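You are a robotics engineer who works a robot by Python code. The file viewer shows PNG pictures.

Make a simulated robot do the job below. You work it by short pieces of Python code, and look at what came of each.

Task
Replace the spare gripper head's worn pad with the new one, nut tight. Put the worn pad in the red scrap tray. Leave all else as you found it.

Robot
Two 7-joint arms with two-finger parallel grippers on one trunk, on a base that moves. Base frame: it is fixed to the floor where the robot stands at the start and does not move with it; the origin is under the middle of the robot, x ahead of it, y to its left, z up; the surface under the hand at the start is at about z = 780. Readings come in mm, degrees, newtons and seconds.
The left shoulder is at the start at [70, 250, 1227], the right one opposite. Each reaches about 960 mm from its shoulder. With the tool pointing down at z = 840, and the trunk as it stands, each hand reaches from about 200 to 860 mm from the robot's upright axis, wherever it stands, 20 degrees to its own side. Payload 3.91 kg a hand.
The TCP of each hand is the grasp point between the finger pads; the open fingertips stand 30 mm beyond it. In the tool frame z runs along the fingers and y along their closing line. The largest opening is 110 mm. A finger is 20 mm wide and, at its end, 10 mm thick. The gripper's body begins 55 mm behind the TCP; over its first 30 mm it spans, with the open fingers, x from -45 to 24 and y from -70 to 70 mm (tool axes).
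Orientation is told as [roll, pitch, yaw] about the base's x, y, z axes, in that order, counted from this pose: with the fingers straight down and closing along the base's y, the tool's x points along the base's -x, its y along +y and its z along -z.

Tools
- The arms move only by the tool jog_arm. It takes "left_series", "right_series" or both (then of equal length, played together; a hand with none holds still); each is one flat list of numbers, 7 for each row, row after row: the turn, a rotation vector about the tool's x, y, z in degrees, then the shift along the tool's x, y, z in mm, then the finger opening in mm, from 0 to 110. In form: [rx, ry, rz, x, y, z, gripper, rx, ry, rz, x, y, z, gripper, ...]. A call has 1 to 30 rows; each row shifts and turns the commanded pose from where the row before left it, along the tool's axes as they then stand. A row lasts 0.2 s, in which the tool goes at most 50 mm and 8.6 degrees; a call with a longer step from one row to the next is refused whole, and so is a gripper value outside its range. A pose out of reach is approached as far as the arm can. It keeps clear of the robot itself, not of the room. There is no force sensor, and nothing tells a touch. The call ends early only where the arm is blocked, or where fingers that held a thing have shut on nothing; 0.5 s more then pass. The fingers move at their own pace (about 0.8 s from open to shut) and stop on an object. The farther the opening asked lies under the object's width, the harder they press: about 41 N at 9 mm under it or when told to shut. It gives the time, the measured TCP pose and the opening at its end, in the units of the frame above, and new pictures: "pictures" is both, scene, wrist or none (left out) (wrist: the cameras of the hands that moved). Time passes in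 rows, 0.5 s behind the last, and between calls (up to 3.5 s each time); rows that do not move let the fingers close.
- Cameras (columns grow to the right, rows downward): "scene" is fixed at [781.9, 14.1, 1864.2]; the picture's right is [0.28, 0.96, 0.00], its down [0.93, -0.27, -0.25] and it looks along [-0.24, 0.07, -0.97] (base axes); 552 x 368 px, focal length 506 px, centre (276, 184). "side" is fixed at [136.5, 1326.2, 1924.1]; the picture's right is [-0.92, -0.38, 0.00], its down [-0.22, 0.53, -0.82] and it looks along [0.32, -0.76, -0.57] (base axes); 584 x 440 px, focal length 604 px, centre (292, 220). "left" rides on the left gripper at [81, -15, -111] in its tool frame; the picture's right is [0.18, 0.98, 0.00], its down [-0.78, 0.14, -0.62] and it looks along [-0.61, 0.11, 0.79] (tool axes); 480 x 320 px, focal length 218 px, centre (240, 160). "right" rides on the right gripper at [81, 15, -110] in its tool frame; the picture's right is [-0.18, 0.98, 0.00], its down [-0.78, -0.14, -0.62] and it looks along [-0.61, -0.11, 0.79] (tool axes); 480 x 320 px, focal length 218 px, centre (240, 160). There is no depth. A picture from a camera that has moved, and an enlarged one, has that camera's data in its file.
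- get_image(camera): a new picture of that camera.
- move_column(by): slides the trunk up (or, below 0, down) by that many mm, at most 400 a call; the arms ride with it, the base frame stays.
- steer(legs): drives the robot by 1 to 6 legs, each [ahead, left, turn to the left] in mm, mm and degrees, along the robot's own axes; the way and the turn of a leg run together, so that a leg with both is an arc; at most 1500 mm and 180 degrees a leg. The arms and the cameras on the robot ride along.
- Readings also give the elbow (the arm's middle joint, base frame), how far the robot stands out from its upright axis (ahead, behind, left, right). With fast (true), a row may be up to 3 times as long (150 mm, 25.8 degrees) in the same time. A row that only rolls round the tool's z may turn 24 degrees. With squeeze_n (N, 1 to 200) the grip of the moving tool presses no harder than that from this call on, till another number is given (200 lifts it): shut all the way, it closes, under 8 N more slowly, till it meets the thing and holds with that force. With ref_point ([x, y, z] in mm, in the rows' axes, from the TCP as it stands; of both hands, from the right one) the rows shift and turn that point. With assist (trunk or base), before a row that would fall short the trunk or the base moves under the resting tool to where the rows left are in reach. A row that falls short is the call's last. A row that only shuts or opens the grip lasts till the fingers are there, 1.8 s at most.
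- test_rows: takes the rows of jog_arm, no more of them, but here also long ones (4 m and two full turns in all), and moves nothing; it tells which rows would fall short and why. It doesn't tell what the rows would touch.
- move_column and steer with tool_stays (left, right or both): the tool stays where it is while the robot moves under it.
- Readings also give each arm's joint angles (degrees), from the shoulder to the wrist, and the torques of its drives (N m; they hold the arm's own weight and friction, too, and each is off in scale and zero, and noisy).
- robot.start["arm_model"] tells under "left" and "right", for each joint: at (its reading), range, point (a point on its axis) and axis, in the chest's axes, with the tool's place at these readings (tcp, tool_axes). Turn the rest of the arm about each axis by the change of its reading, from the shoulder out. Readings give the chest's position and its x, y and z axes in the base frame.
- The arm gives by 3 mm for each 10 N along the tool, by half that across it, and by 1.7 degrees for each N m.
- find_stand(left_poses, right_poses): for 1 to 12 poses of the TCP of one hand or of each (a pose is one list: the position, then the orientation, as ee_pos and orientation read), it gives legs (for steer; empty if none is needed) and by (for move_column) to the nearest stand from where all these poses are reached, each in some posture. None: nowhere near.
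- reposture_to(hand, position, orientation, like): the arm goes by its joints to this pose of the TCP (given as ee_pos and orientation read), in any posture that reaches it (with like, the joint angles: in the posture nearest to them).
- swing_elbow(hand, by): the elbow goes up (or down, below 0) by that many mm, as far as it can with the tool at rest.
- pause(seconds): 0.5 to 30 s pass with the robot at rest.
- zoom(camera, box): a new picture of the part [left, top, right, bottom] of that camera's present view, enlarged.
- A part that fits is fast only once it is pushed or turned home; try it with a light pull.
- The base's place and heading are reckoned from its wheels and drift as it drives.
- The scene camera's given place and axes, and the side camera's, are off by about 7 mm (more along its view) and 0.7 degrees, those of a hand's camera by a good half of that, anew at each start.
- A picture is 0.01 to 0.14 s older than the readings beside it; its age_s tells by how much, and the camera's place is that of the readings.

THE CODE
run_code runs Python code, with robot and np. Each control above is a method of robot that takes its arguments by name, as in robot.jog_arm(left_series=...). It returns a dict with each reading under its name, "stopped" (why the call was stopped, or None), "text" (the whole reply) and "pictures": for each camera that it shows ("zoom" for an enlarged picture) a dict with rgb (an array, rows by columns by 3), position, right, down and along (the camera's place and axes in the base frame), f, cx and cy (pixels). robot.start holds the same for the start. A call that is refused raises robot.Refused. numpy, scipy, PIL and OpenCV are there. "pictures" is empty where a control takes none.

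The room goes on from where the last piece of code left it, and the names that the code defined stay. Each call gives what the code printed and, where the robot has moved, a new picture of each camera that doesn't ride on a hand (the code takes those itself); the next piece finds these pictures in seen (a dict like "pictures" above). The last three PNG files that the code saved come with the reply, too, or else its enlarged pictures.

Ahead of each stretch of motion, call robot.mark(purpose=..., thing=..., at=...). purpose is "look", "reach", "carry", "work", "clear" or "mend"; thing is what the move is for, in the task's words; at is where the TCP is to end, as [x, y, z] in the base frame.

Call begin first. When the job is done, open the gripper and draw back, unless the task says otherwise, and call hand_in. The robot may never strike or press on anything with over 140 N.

Request:
begin()

```text
The code runs in /workdir/runs/start0.
time: 0.0
left_ee_pos: [462.5, 279.7, 1165.4]
left_orientation: [-0.1, 0.1, -0.2]
left_finger_gap: 109.9
left_joint angles: [79.8, 56.6, -55.1, 121.8, 99.4, -115.2, 65.5]
left_joint torques: [24.58, 3.32, 7.96, -2.25, 0.43, -0.06, 0.24]
left_elbow: [303.7, 578.2, 1194.3]
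right_ee_pos: [464.6, -187.9, 1211.9]
right_orientation: [0.1, 0.1, -0.1]
right_finger_gap: 110.0
right_joint angles: [91.0, 43.0, -61.4, 117.9, -74.8, 115.2, -101.6]
right_joint torques: [21.69, -0.38, 8.19, -1.47, -0.09, 0.25, 0.0]
right_elbow: [375.6, -509.6, 1242.1]
trunk travel left (down, up): [-662.0, 278.0]
robot x, y, heading: [2.1, -4.4, -0.0]
stands out: [516.0, 290.0, 658.0, 591.0]
chest position: [3.6, 1.5, 1227.0]
chest axes: [[1.0, 0.0, -0.0036], [0.0, 1.0, -0.0003], [0.0036, 0.0003, 1.0]]
at 0 s; pictures: scene, side
```

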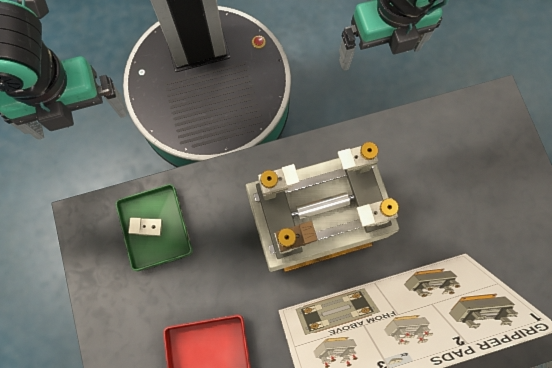

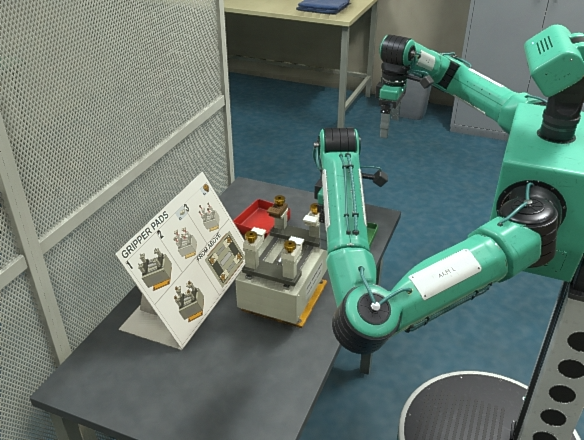

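```python
from PIL import Image
def sv(p,name,scale=1):
    im=Image.fromarray(np.asarray(p['rgb']).astype(np.uint8))
    if scale!=1: im=im.resize((int(im.width*scale),int(im.height*scale)),Image.LANCZOS)
    im.save(name)
def zm(cam,box,name=None):
    r=robot.zoom(camera=cam,box=box); p=r['pictures']['zoom']
    if name: sv(p,name)
    return p
print(robot.start.keys())
print(robot.start['arm_model'])
z1=zm('scene',[235,125,415,285],'a.png')
z2=zm('scene',[270,240,552,368],'b.png')
z3=zm('side',[105,160,265,360],'c.png')
print({k:v for k,v in z1.items() if k!='rgb'}, z1['rgb'].shape)
```

```text
dict_keys(['stopped', 'text', 'time', 'left_ee_pos', 'left_orientation', 'left_finger_gap', 'left_joint angles', 'left_joint torques', 'left_elbow', 'right_ee_pos', 'right_orientation', 'right_finger_gap', 'right_joint angles', 'right_joint torques', 'right_elbow', 'trunk travel left (down, up)', 'robot x, y, heading', 'stands out', 'chest position', 'chest axes', 'pictures', 'arm_model'])
{'left': {'at': [79.81, 56.61, -55.15, 121.81, 99.4, -115.17, 65.49], 'range': [[-66.0, 170.0], [-23.0, 147.0], [-147.0, 147.0], [2.0, 144.0], [-164.0, 164.0], [-115.0, 115.0], [-172.0, 172.0]], 'point': [[65.6, 174.0, 0.6], [65.6, 249.6, 0.7], [130.7, 349.8, -10.8], [297.9, 574.5, -28.5], [359.3, 486.4, 25.1], [452.9, 279.1, 132.6], [453.2, 279.1, 77.7]], 'axis': [[0.0, -1.0, -0.0003], [0.1734, -0.0003, 0.9848], [-0.542, -0.835, 0.0952], [0.3276, -0.3142, -0.891], [-0.372, 0.824, -0.4274], [-0.9103, -0.4139, -0.0055], [-0.0059, -0.0003, 1.0]], 'slides': [False, False, False, False, False, False, False], 'tcp': [454.0, 279.1, -57.3], 'tool_axes': [[-1.0, 0.001, -0.0059], [0.001, 1.0, 0.0003], [0.0059, 0.0003, -1.0]]}, 'right': {'at': [90.98, 43.04, -61.44, 117.89, -74.81, 115.17, -101.58],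 'range': [[-66.0, 170.0], [-23.0, 147.0], [-147.0, 147.0], [2.0, 144.0], [-164.0, 164.0], [-115.0, 115.0], [-172.0, 172.0]], 'point': [[65.6, -174.8, 0.5], [65.6, -250.4, 0.5], [153.3, -332.3, 2.3], [369.7, -510.6, 16.3], [409.3, -411.7, 71.6], [454.4, -188.7, 179.0], [454.7, -188.6, 124.0]], 'axis': [[0.0, -1.0, -0.0003], [0.0207, 0.0003, -0.9998], [0.7307, -0.6825, 0.0149], [-0.3444, -0.3497, 0.8712], [0.1791, 0.8865, 0.4267], [-0.9796, 0.2008, -0.006], [0.0061, 0.0003, -1.0]], 'slides': [False, False, False, False, False, False, False], 'tcp': [455.6, -188.6, -11.0], 'tool_axes': [[-1.0, 0.0, -0.0061], [0.0, 1.0, 0.0003], [0.0061, 0.0003, -1.0]]}}
{'position': array([ 781.9,   14.1, 1864.2]), 'right': array([0.283 , 0.9591, 0.    ]), 'down': array([ 0.9289, -0.2741, -0.2492]), 'along': array([-0.239 ,  0.0705, -0.9685]), 'f': 1162.7, 'cx': 163.3, 'cy': 135.7, 'age_s': 0.076} (368, 552, 3)
at 0 s; pictures: a.png, b.png, c.png
```

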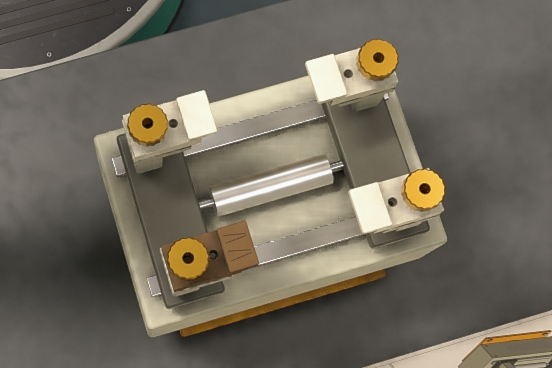

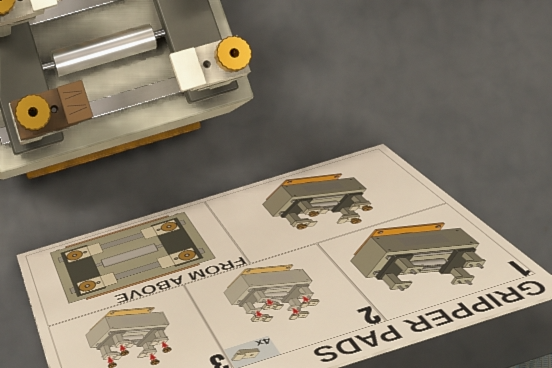

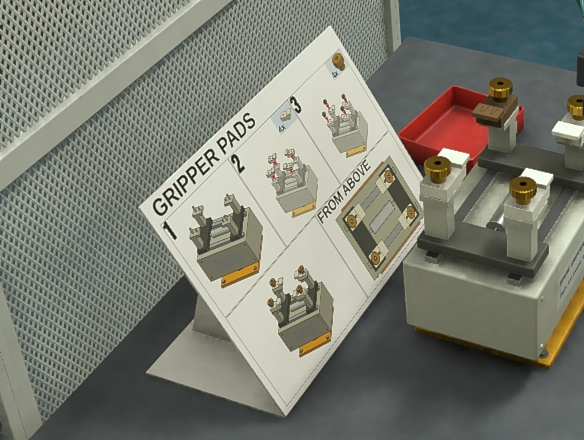

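```python
z1=zm('scene',[262,205,332,260]); sv(z1,'a.png',2)
z2=zm('scene',[110,195,190,255]); sv(z2,'b.png',2)
z3=zm('side',[235,185,335,285]); sv(z3,'c.png',2)
```

```text
at 0 s; pictures: a.png, b.png, c.png
```

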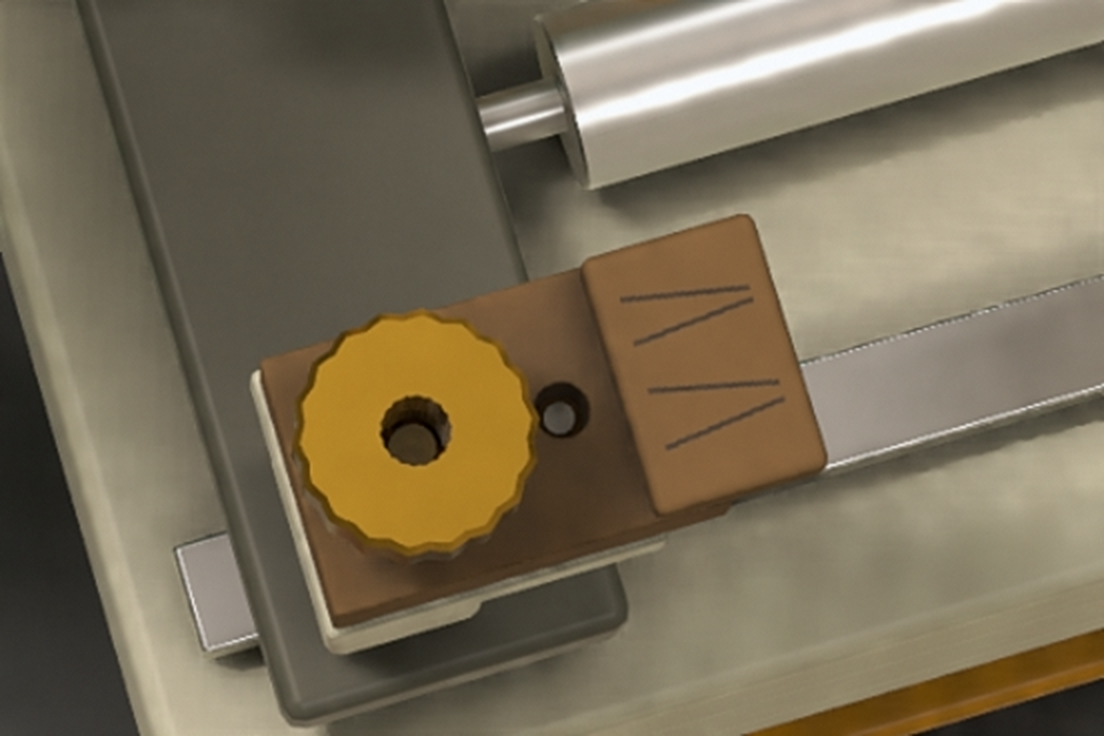

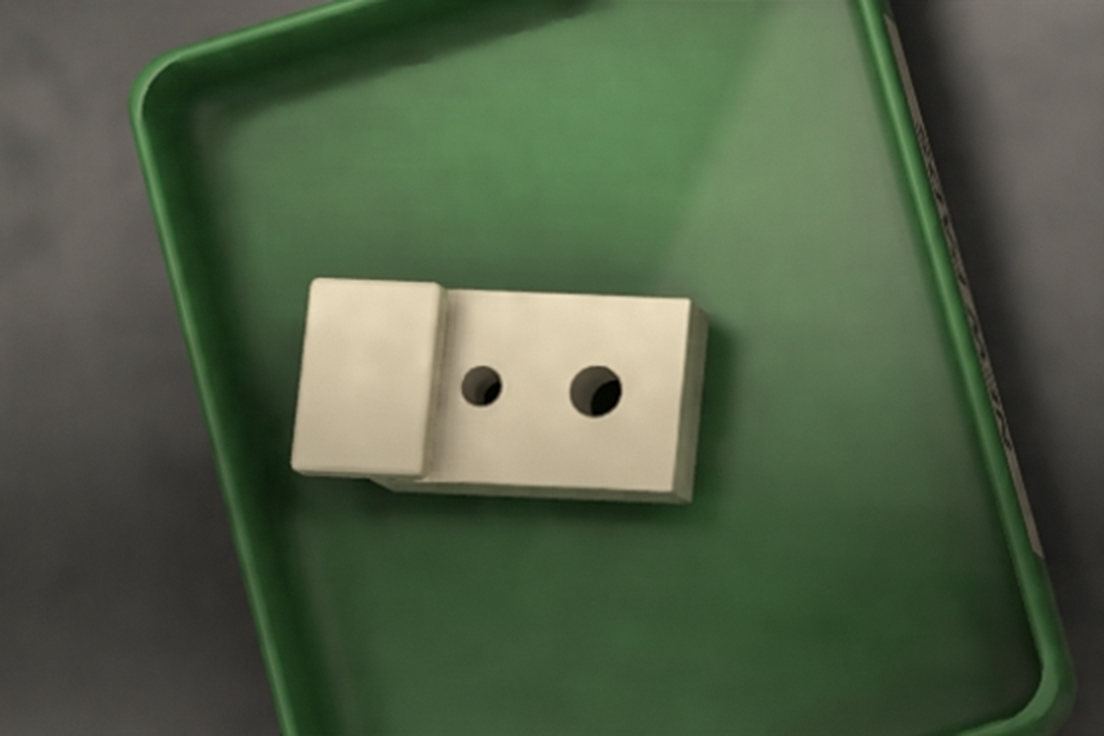

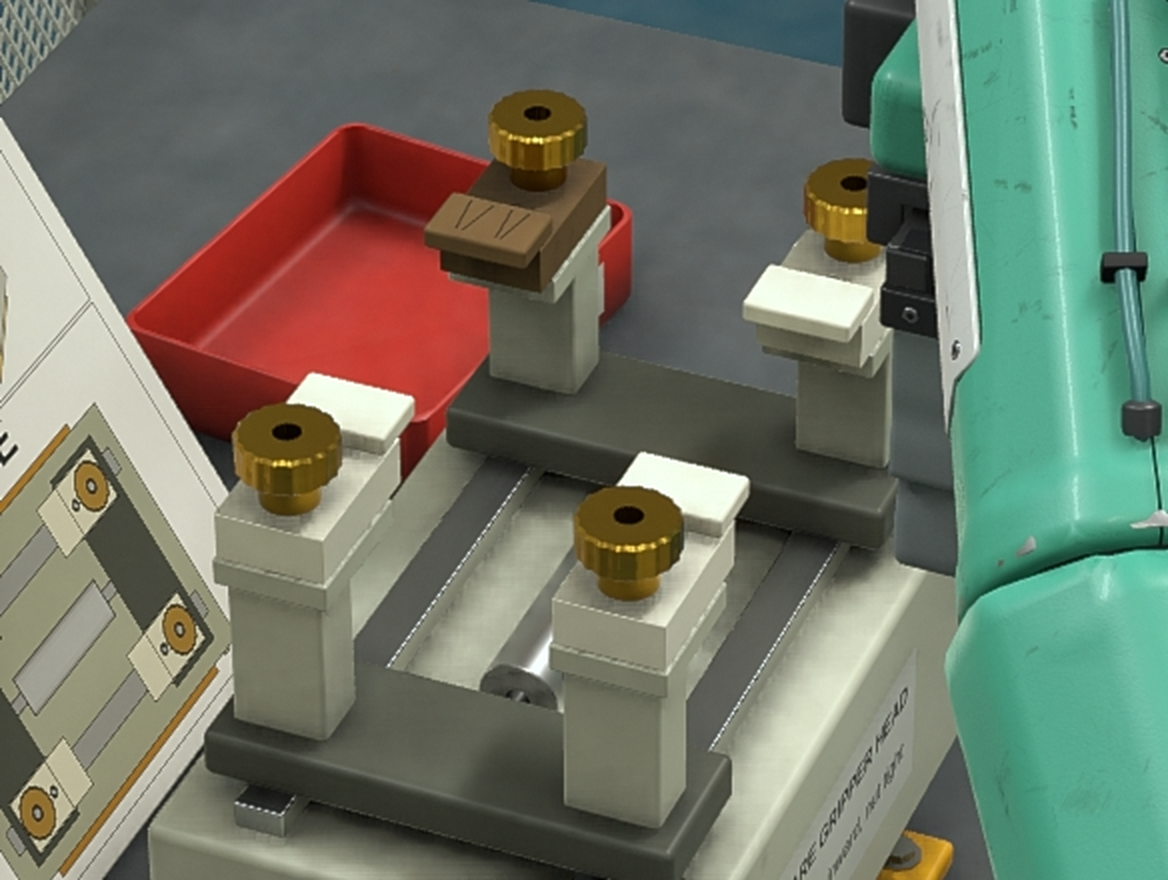

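```python
def svr(p,name,scale=2):
    im=Image.fromarray(np.asarray(p['rgb']).astype(np.uint8)).rotate(180)
    im.resize((im.width*scale,im.height*scale),Image.LANCZOS).save(name)
z=zm('scene',[365,305,455,368]); svr(z,'a.png')
z=zm('scene',[285,280,385,368]); svr(z,'b.png')
z=zm('side',[160,170,240,260]); sv(z,'c.png',2)
```

```text
at 0 s; pictures: a.png, b.png, c.png
```

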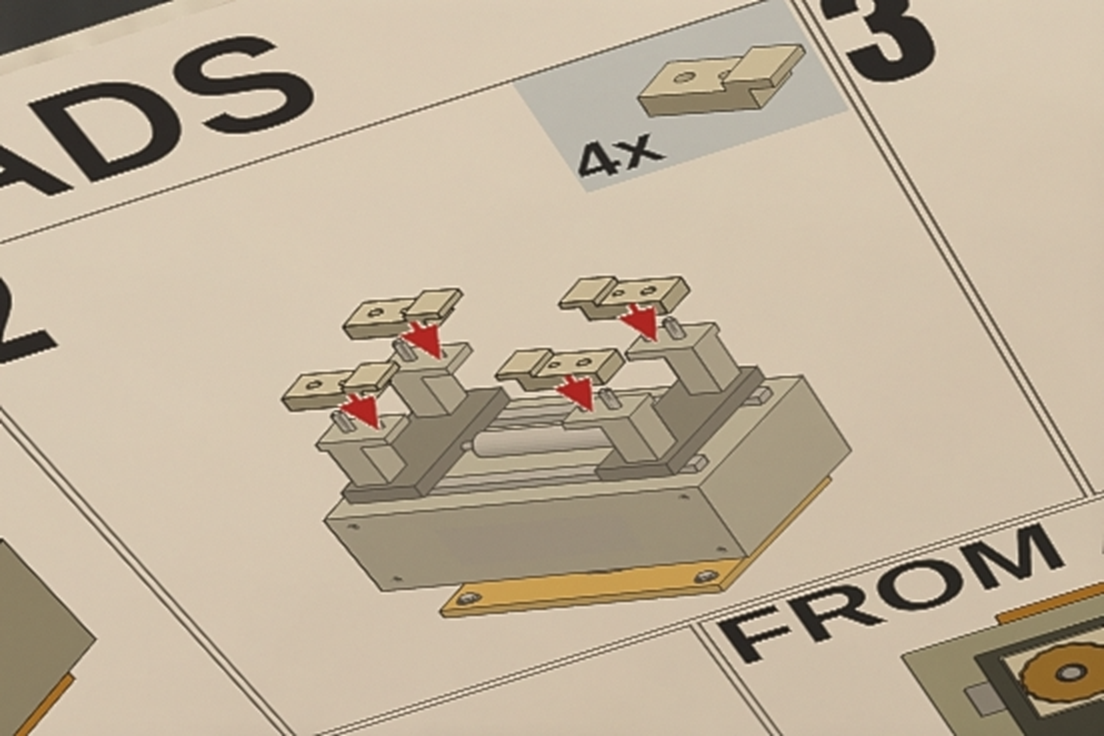

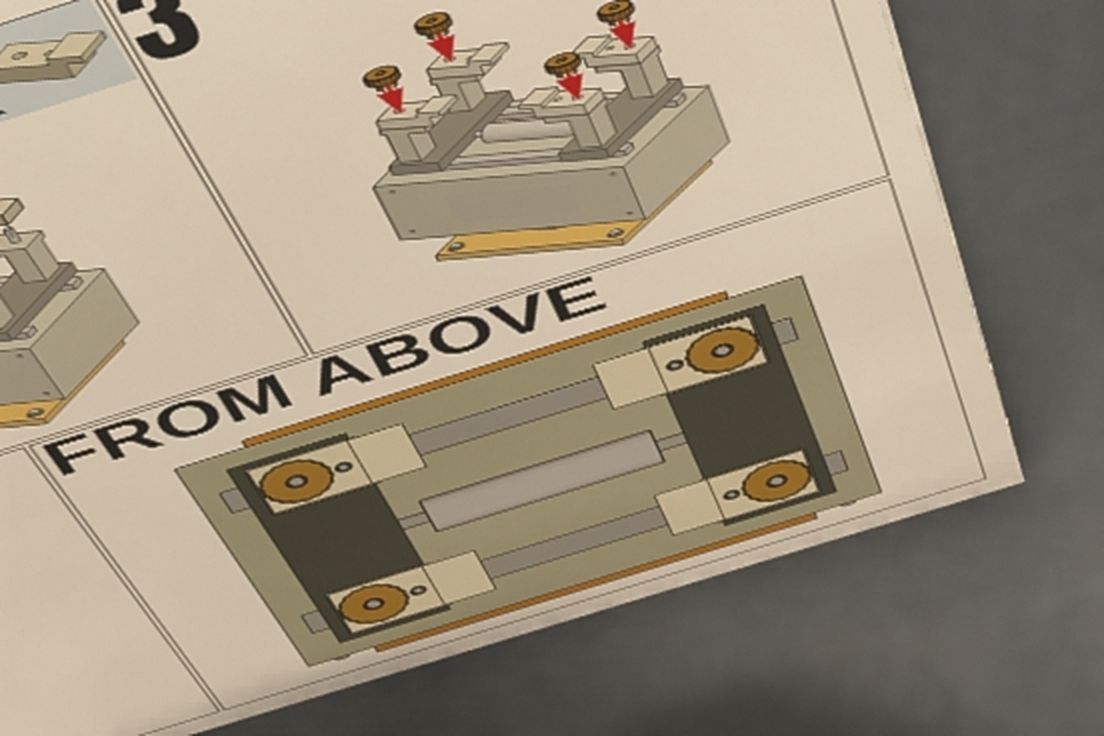

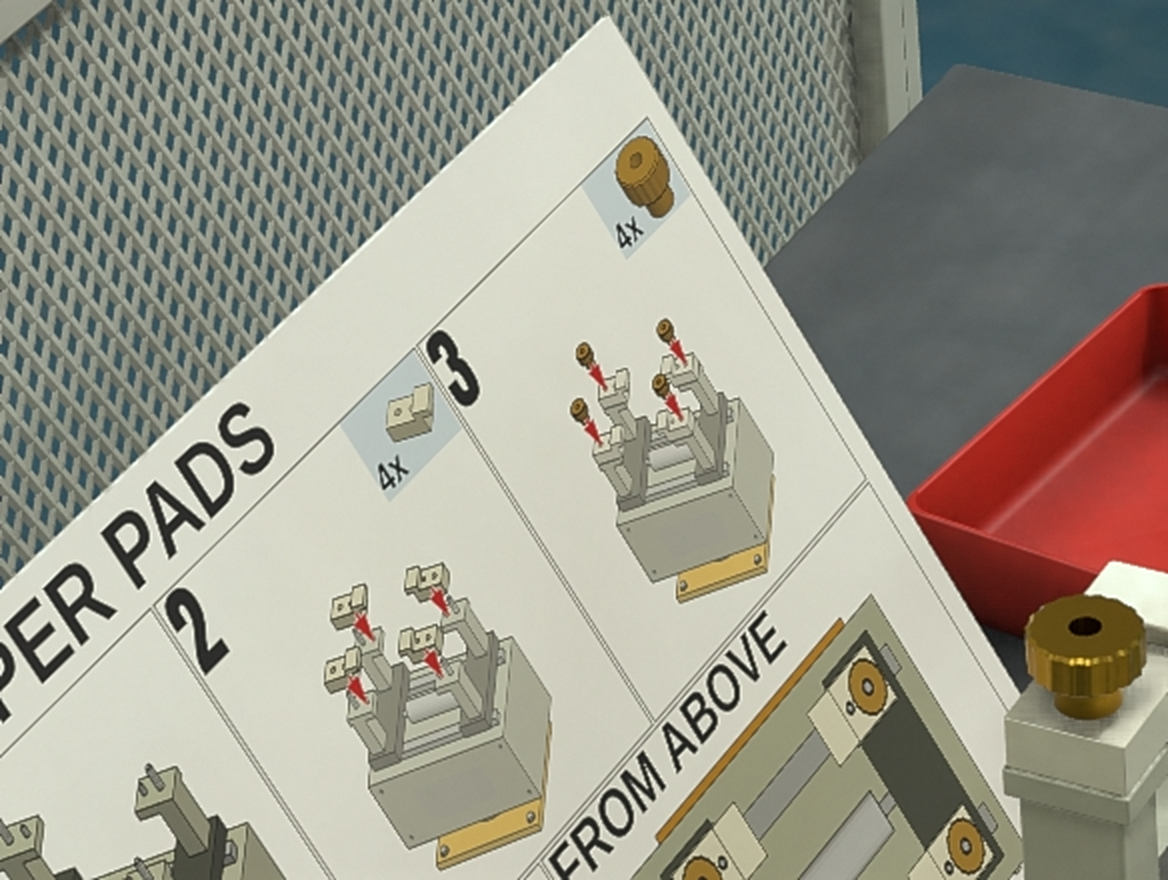

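```python
z=zm('side',[285,245,345,315]); sv(z,'a.png',2)
pl=robot.get_image(camera='left')['pictures']['left']; sv(pl,'b.png',2)
pr=robot.get_image(camera='right')['pictures']['right']; sv(pr,'c.png',2)
print({k:v for k,v in pr.items() if k!='rgb'})
print({k:v for k,v in pl.items() if k!='rgb'})
```

```text
{'position': array([ 382.7, -172.8, 1323.1]), 'right': array([ 0.1796,  0.9837, -0.0023]), 'down': array([ 0.7761, -0.1403,  0.6148]), 'along': array([ 0.6045, -0.1122, -0.7887]), 'f': 218.3, 'cx': 240.0, 'cy': 160.0, 'age_s': 0.031}
{'position': array([ 381.6,  265.1, 1276. ]), 'right': array([-1.765e-01,  9.843e-01, -3.000e-04]), 'down': array([0.7769, 0.1394, 0.614 ]), 'along': array([ 0.6044,  0.1081, -0.7893]), 'f': 218.3, 'cx': 240.0, 'cy': 160.0, 'age_s': 0.035}
at 0 s; pictures: a.png, b.png, c.png
```

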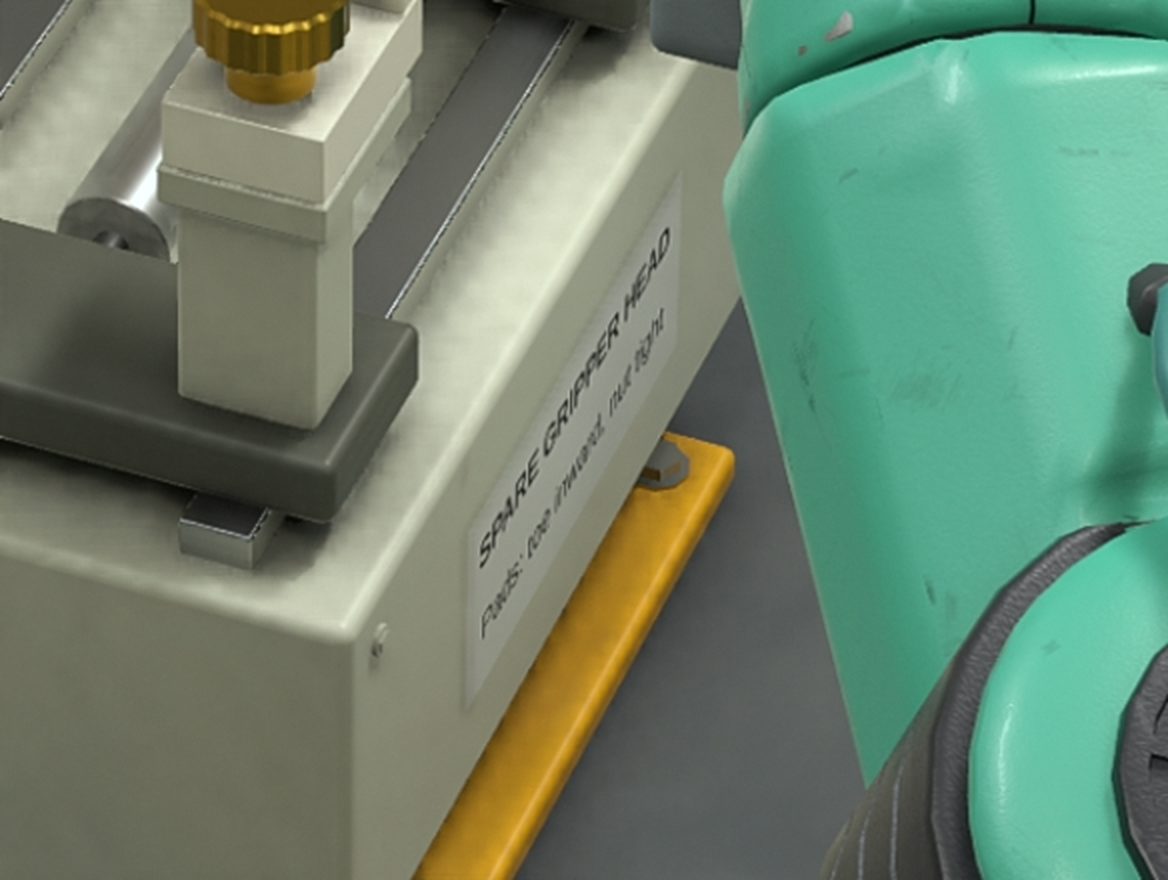

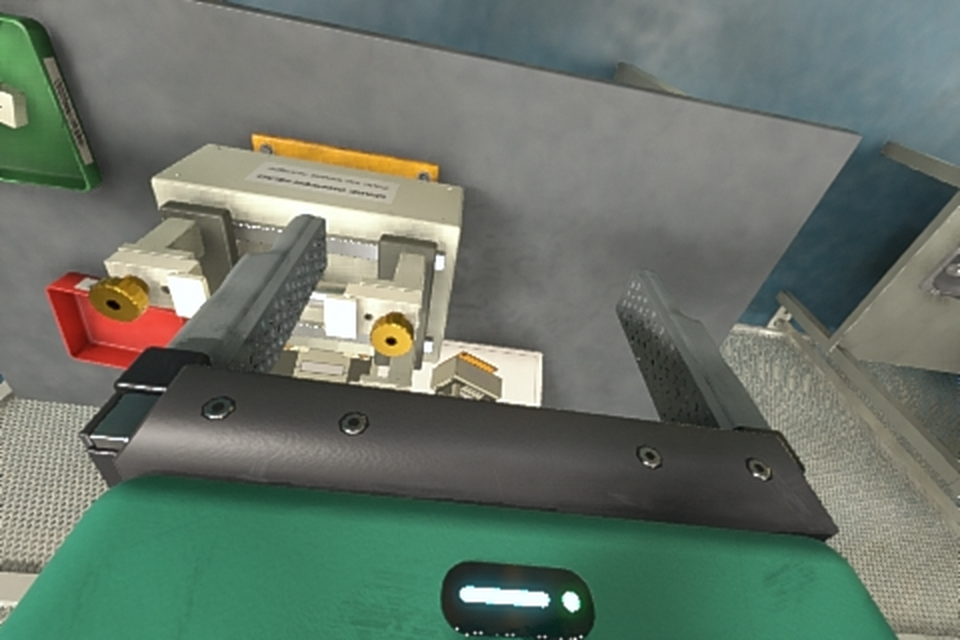

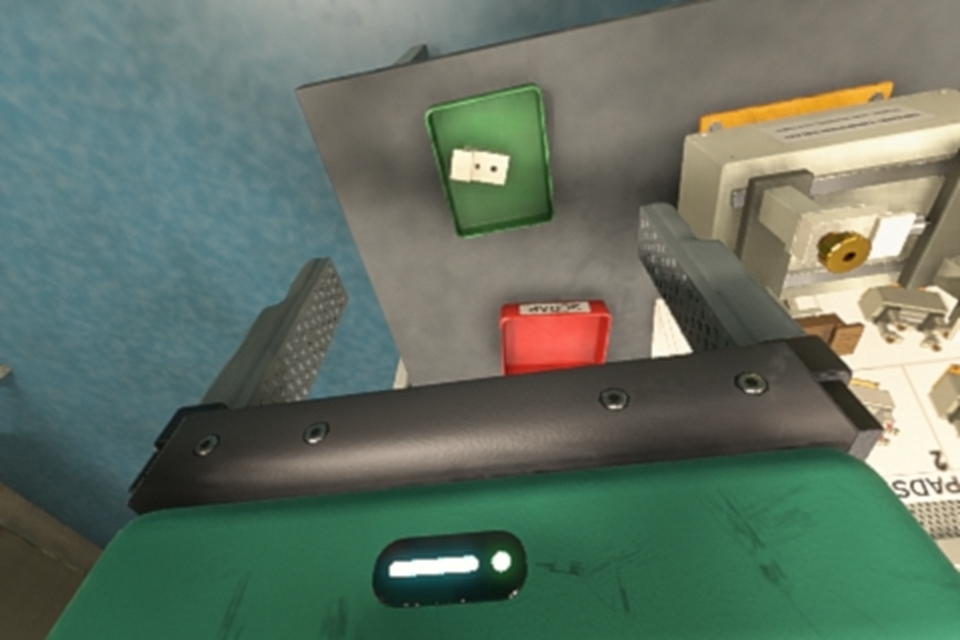

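```python
import cv2
from scipy.spatial.transform import Rotation as Rot
from scipy.optimize import least_squares
def ray(p,u,v):
    d=np.array(p['along'])+np.array(p['right'])*(u-p['cx'])/p['f']+np.array(p['down'])*(v-p['cy'])/p['f']
    return np.array(p['position'],float), d/np.linalg.norm(d)
def atz(p,u,v,z):
    o,d=ray(p,u,v); return o+d*(z-o[2])/d[2]
def proj(p,X):
    X=np.array(X,float)-p['position']
    z=X@p['along']
    return np.stack([p['cx']+p['f']*(X@p['right'])/z, p['cy']+p['f']*(X@p['down'])/z],-1)
def tri(obs):
    A=np.zeros((3,3));b=np.zeros(3)
    rs=[ray(*o) for o in obs]
    for o,d in rs:
        M=np.eye(3)-np.outer(d,d);A+=M;b+=M@o
    X=np.linalg.solve(A,b)
    return X,[float(np.linalg.norm(np.cross(X-o,d))) for o,d in rs]
S0=zm('scene',[245,135,410,255]); sv(S0,'a.png',2)
D0=zm('side',[235,185,335,285]); sv(D0,'b.png',2)
R0=zm('right',[340,60,480,200]); sv(R0,'c.png',2)
```

```text
at 0 s; pictures: a.png, b.png, c.png
```

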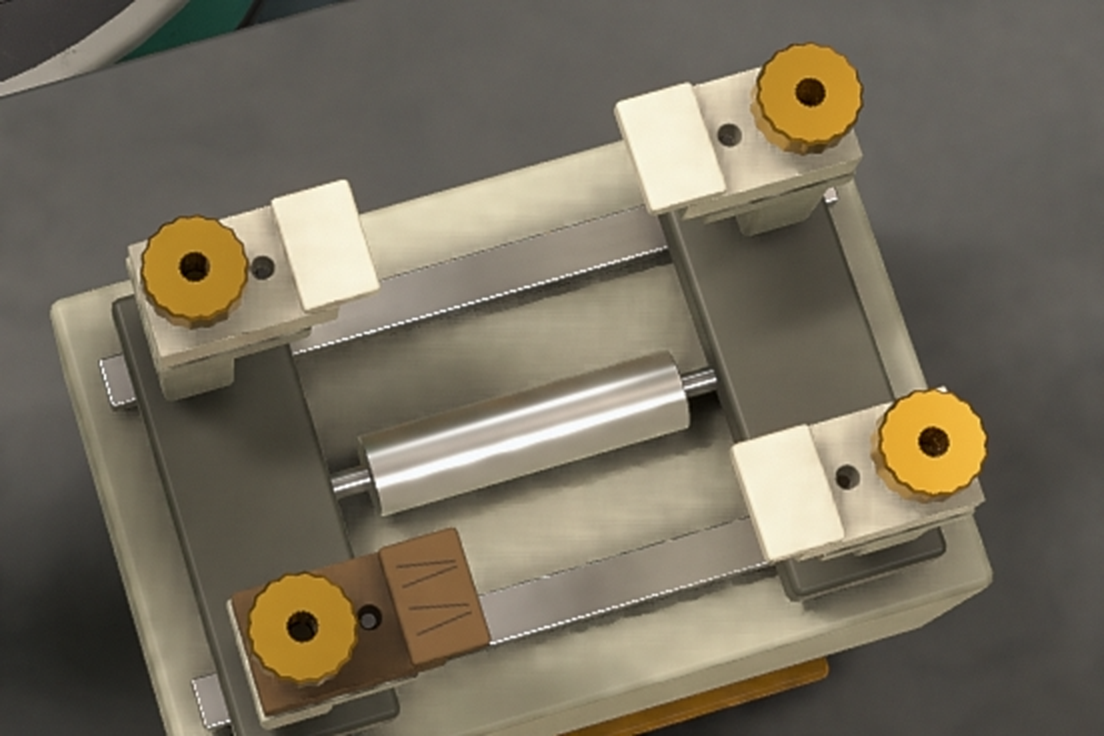

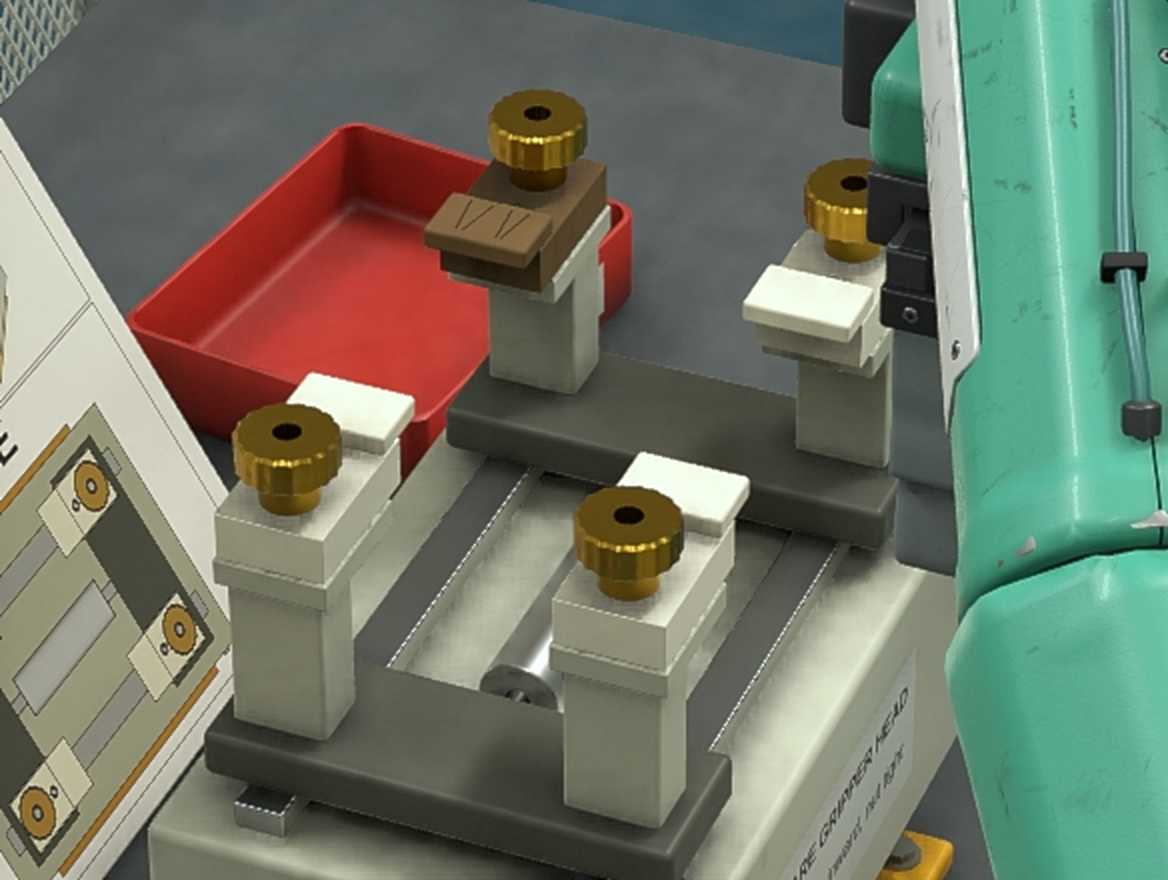

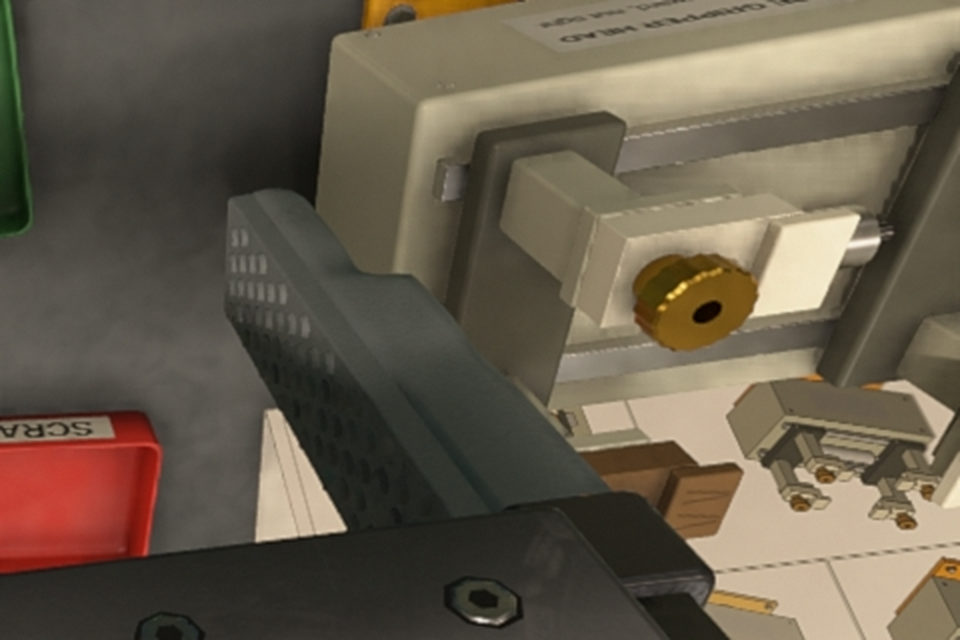

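```python
L0=zm('left',[30,90,230,200]); sv(L0,'a.png',2)
R1=zm('right',[205,35,295,125]); sv(R1,'b.png',2)
S1=zm('scene',[100,170,260,368]); sv(S1,'c.png',2)
```

```text
at 0 s; pictures: a.png, b.png, c.png
```

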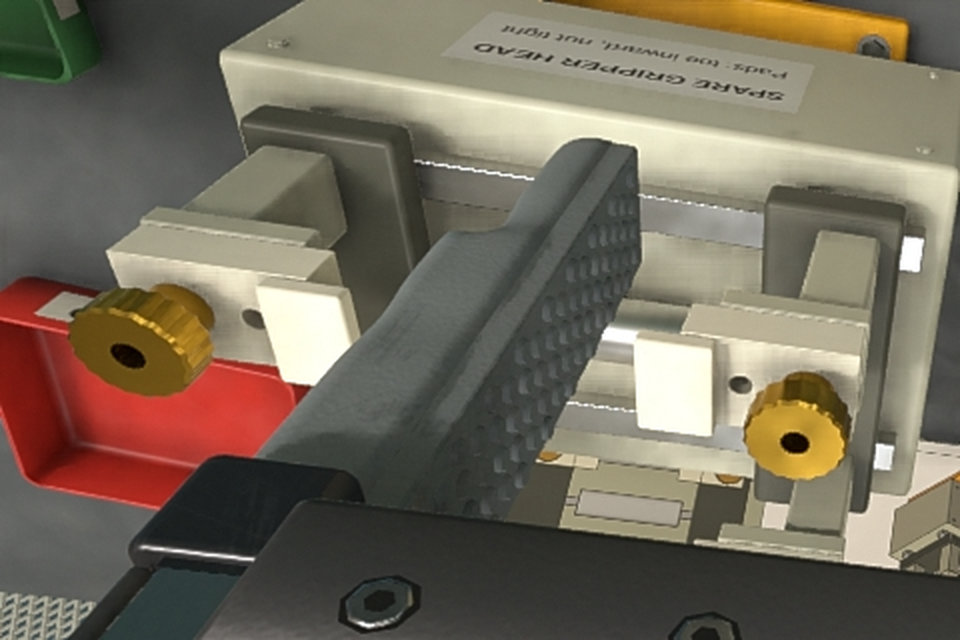

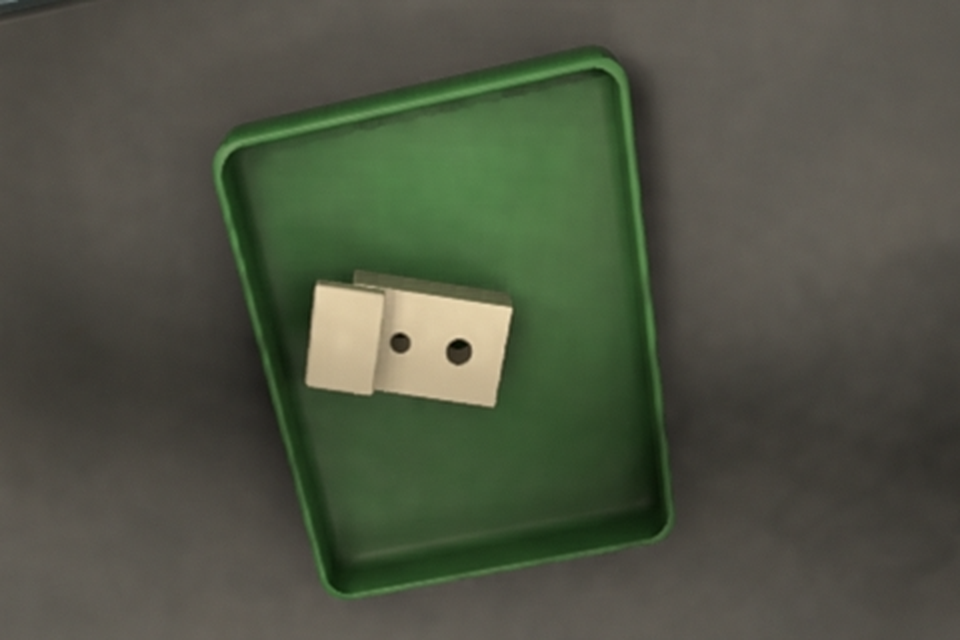

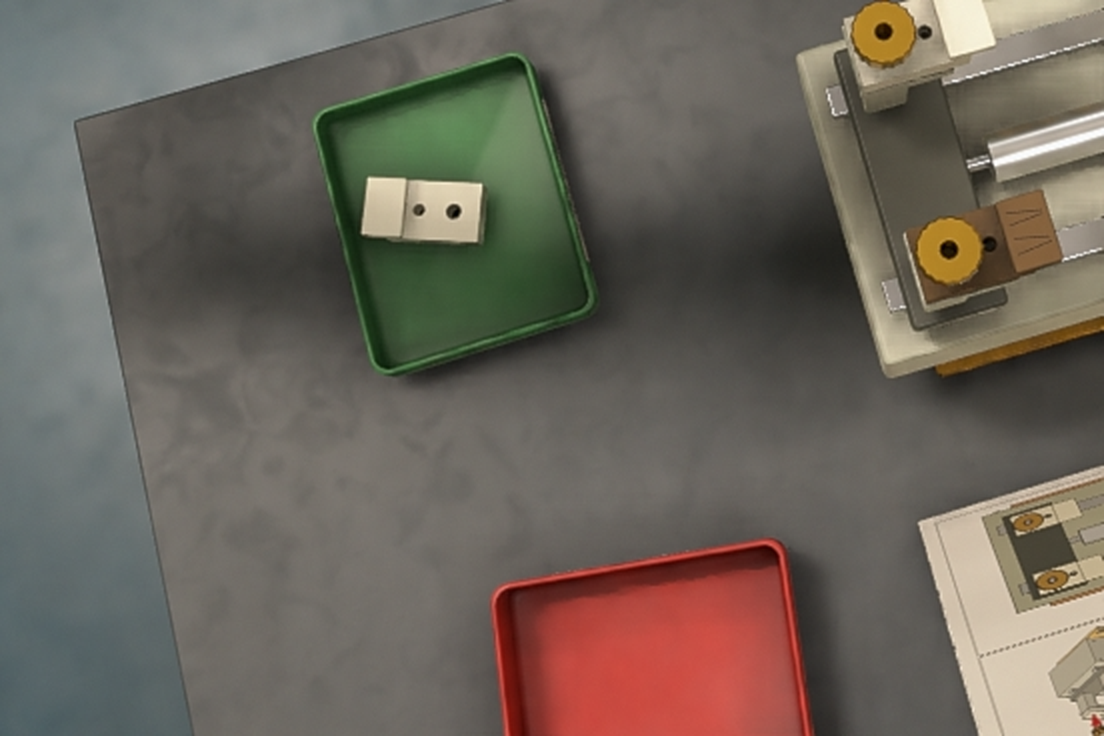

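```python
np.set_printoptions(precision=2,suppress=True,linewidth=160)
def o(p,U,V): return (p,U/2,V/2)
pts={
'A':[o(S0,302,625.5),o(D0,537,113)],
'B':[o(S0,194.5,266.5),o(D0,854,183),o(R0,707,311),o(L0,127,354)],
'C':[o(S0,809.5,92),o(D0,628,514),o(L0,795,442)],
'D':[o(S0,934,441),o(D0,286,431)],
'Btoe_near_tip':[o(S0,347,179),o(D0,855,321),o(R0,861,212),o(L0,346,291)],
'Btoe_far_tip':[o(S0,380,287),o(D0,742,300),o(R0,821,307)],
'Ctoe_near_tip':[o(S0,614,103),o(D0,750,477),o(L0,634,335)],
'Ctoe_far_tip':[o(S0,650,209),o(D0,640,452),o(L0,636,428)],
'Atoe_near_tip':[o(S0,455,527),o(D0,531,252),o(R0,743,469)],
'Atoe_far_tip':[o(S0,491,641),o(D0,424,230),o(R0,716,535)],
'Cpin':[o(S0,729,134),o(L0,740,384)],
'Bpin':[o(S0,263,267),o(L0,254,319)],
'newbig':[o(S1,453.5,211.5),o(R1,459,351.5)],
'newsmall':[o(S1,419,210),o(R1,400,343)],
'new_heel1':[o(S1,483,183.5),o(R1,512,306)],
'new_heel2':[o(S1,478,242),o(R1,495,407)],
'new_toe1':[o(S1,367,177),o(R1,316,283)],
'new_toe2':[o(S1,361,235),o(R1,305,386)],
'tablecorner':[o(S1,75,122),o(pr,296,90)],
}
for k,v in pts.items():
    X,r=tri(v); print(k,X,np.array(r))
```

```text
A [ 681.61   70.11 1051.99] [11.69 11.69]
B [ 581.81   64.41 1049.35] [12.97 10.56  6.04  1.76]
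C [ 579.67  243.62 1051.68] [10.53 11.52  3.86]
D [ 681.34  247.07 1049.7 ] [11.48 11.48]
Btoe_near_tip [ 564.31  113.45 1032.96] [12.01  8.67  5.98  1.09]
Btoe_far_tip [ 597.78  113.88 1032.67] [13.16 10.68  5.73]
Ctoe_near_tip [ 562.79  195.04 1035.87] [10.38 11.49  3.07]
Ctoe_far_tip [ 595.72  195.14 1036.2 ] [11.09 12.24  3.89]
Atoe_near_tip [ 667.04  113.38 1031.59] [12.58  9.83  6.21]
Atoe_far_tip [ 700.51  114.17 1031.64] [13.65 11.15  6.19]
Cpin [ 571.99  220.67 1040.19] [1.61 1.61]
Bpin [ 573.37   87.14 1037.88] [3.94 3.94]
newbig [ 546.21 -182.99  838.99] [5.4 5.4]
newsmall [ 540.09 -200.64  840.27] [5.2 5.2]
new_heel1 [ 535.56 -164.42  837.59] [5.87 5.87]
new_heel2 [ 566.25 -174.39  837.22] [5.6 5.6]
new_toe1 [ 515.77 -221.85  848.41] [4.69 4.69]
new_toe2 [ 545.87 -232.05  847.43] [4.62 4.62]
tablecorner [ 435.17 -370.2   837.06] [0.56 0.56]
at 0 s; pictures: none, as the robot has not moved
```

```python
S2=zm('scene',[0,60,140,160]); sv(S2,'a.png',2)
S3=zm('scene',[330,0,450,80]); sv(S3,'b.png',2)
D1=zm('side',[350,70,430,150]); sv(D1,'c.png',2)
```

```text
at 0 s; pictures: a.png, b.png, c.png
```

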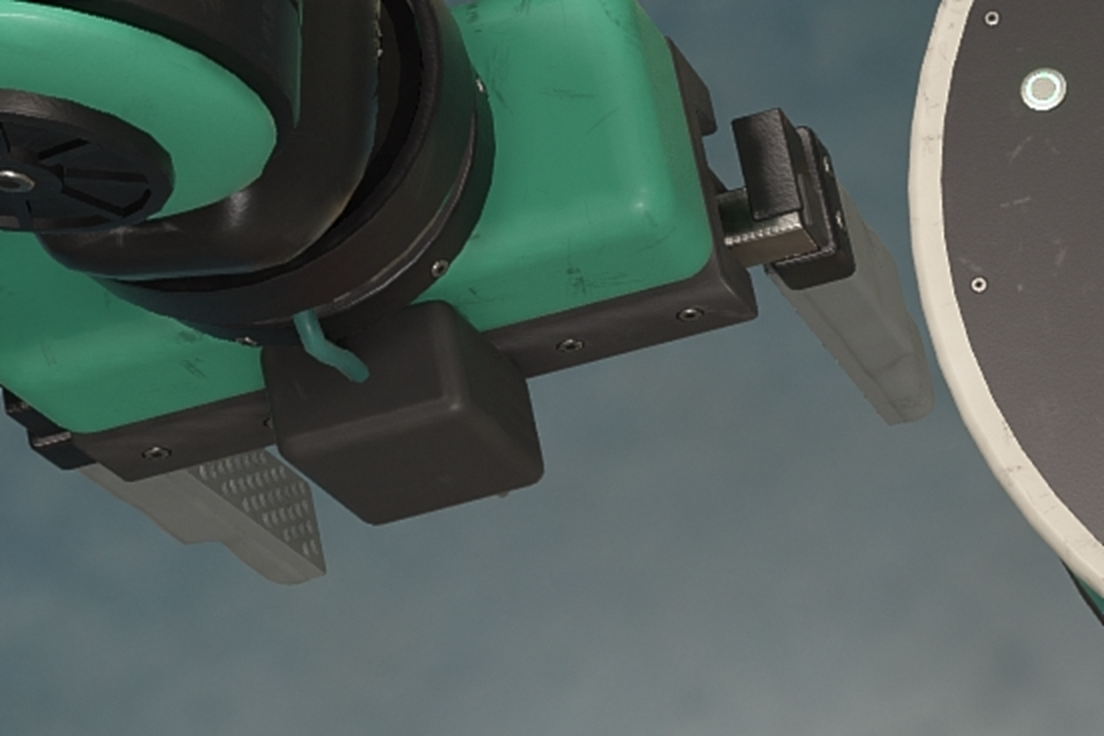

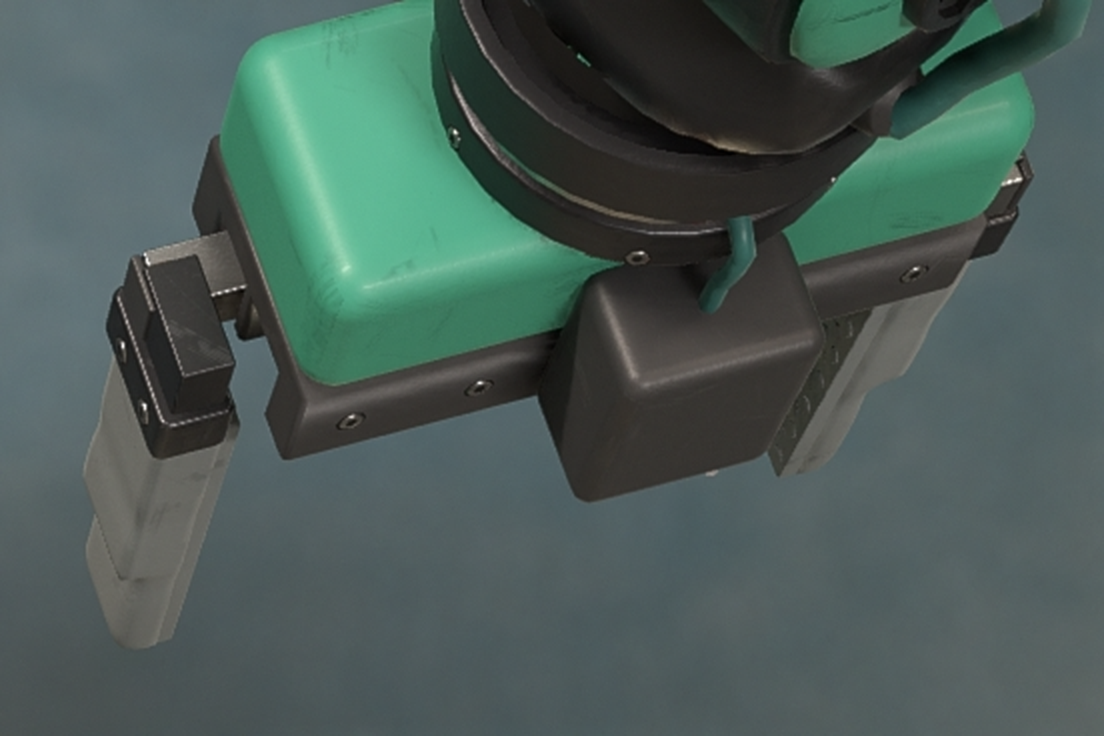

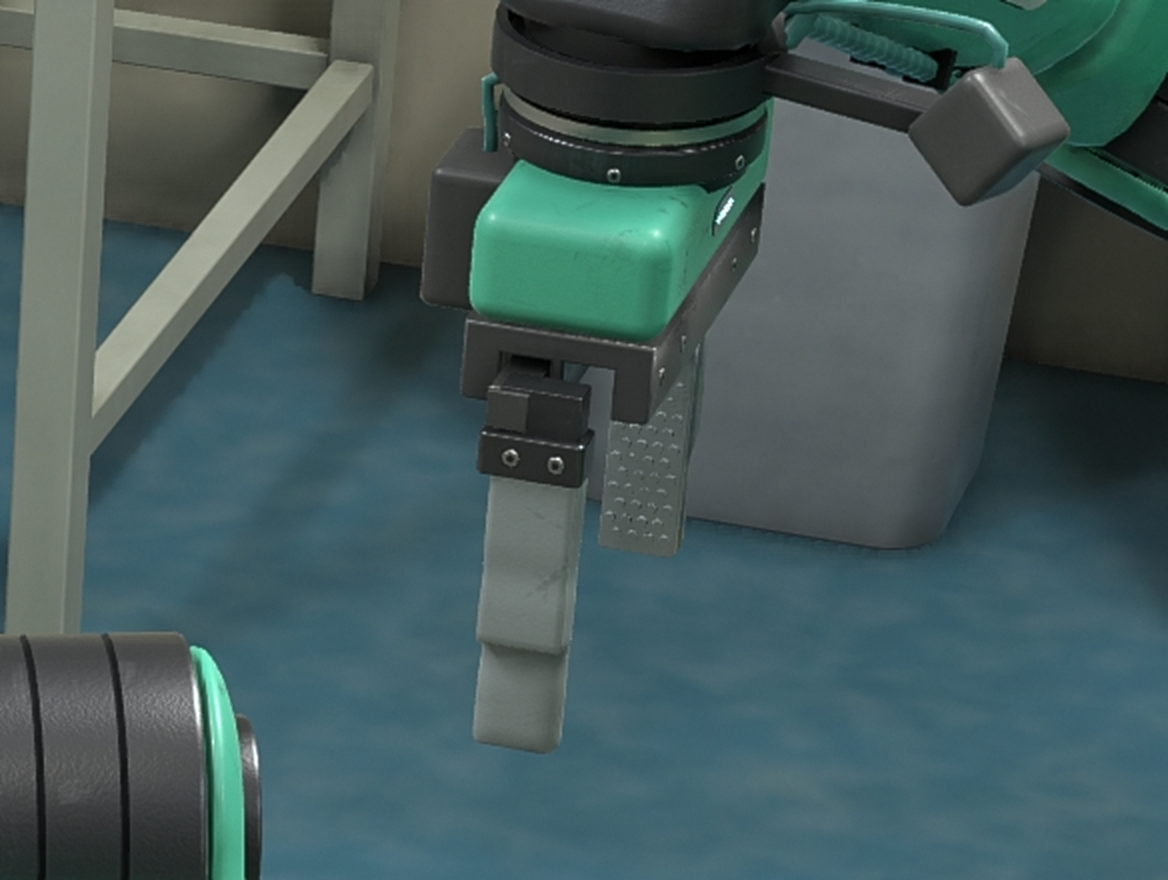

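```python
R2=zm('right',[100,115,220,215]); sv(R2,'a.png',2)
R3=zm('right',[300,90,420,190]); sv(R3,'b.png',2)
D2=zm('side',[20,160,420,440]); sv(D2,'c.png',2)
```

```text
at 0 s; pictures: a.png, b.png, c.png
```

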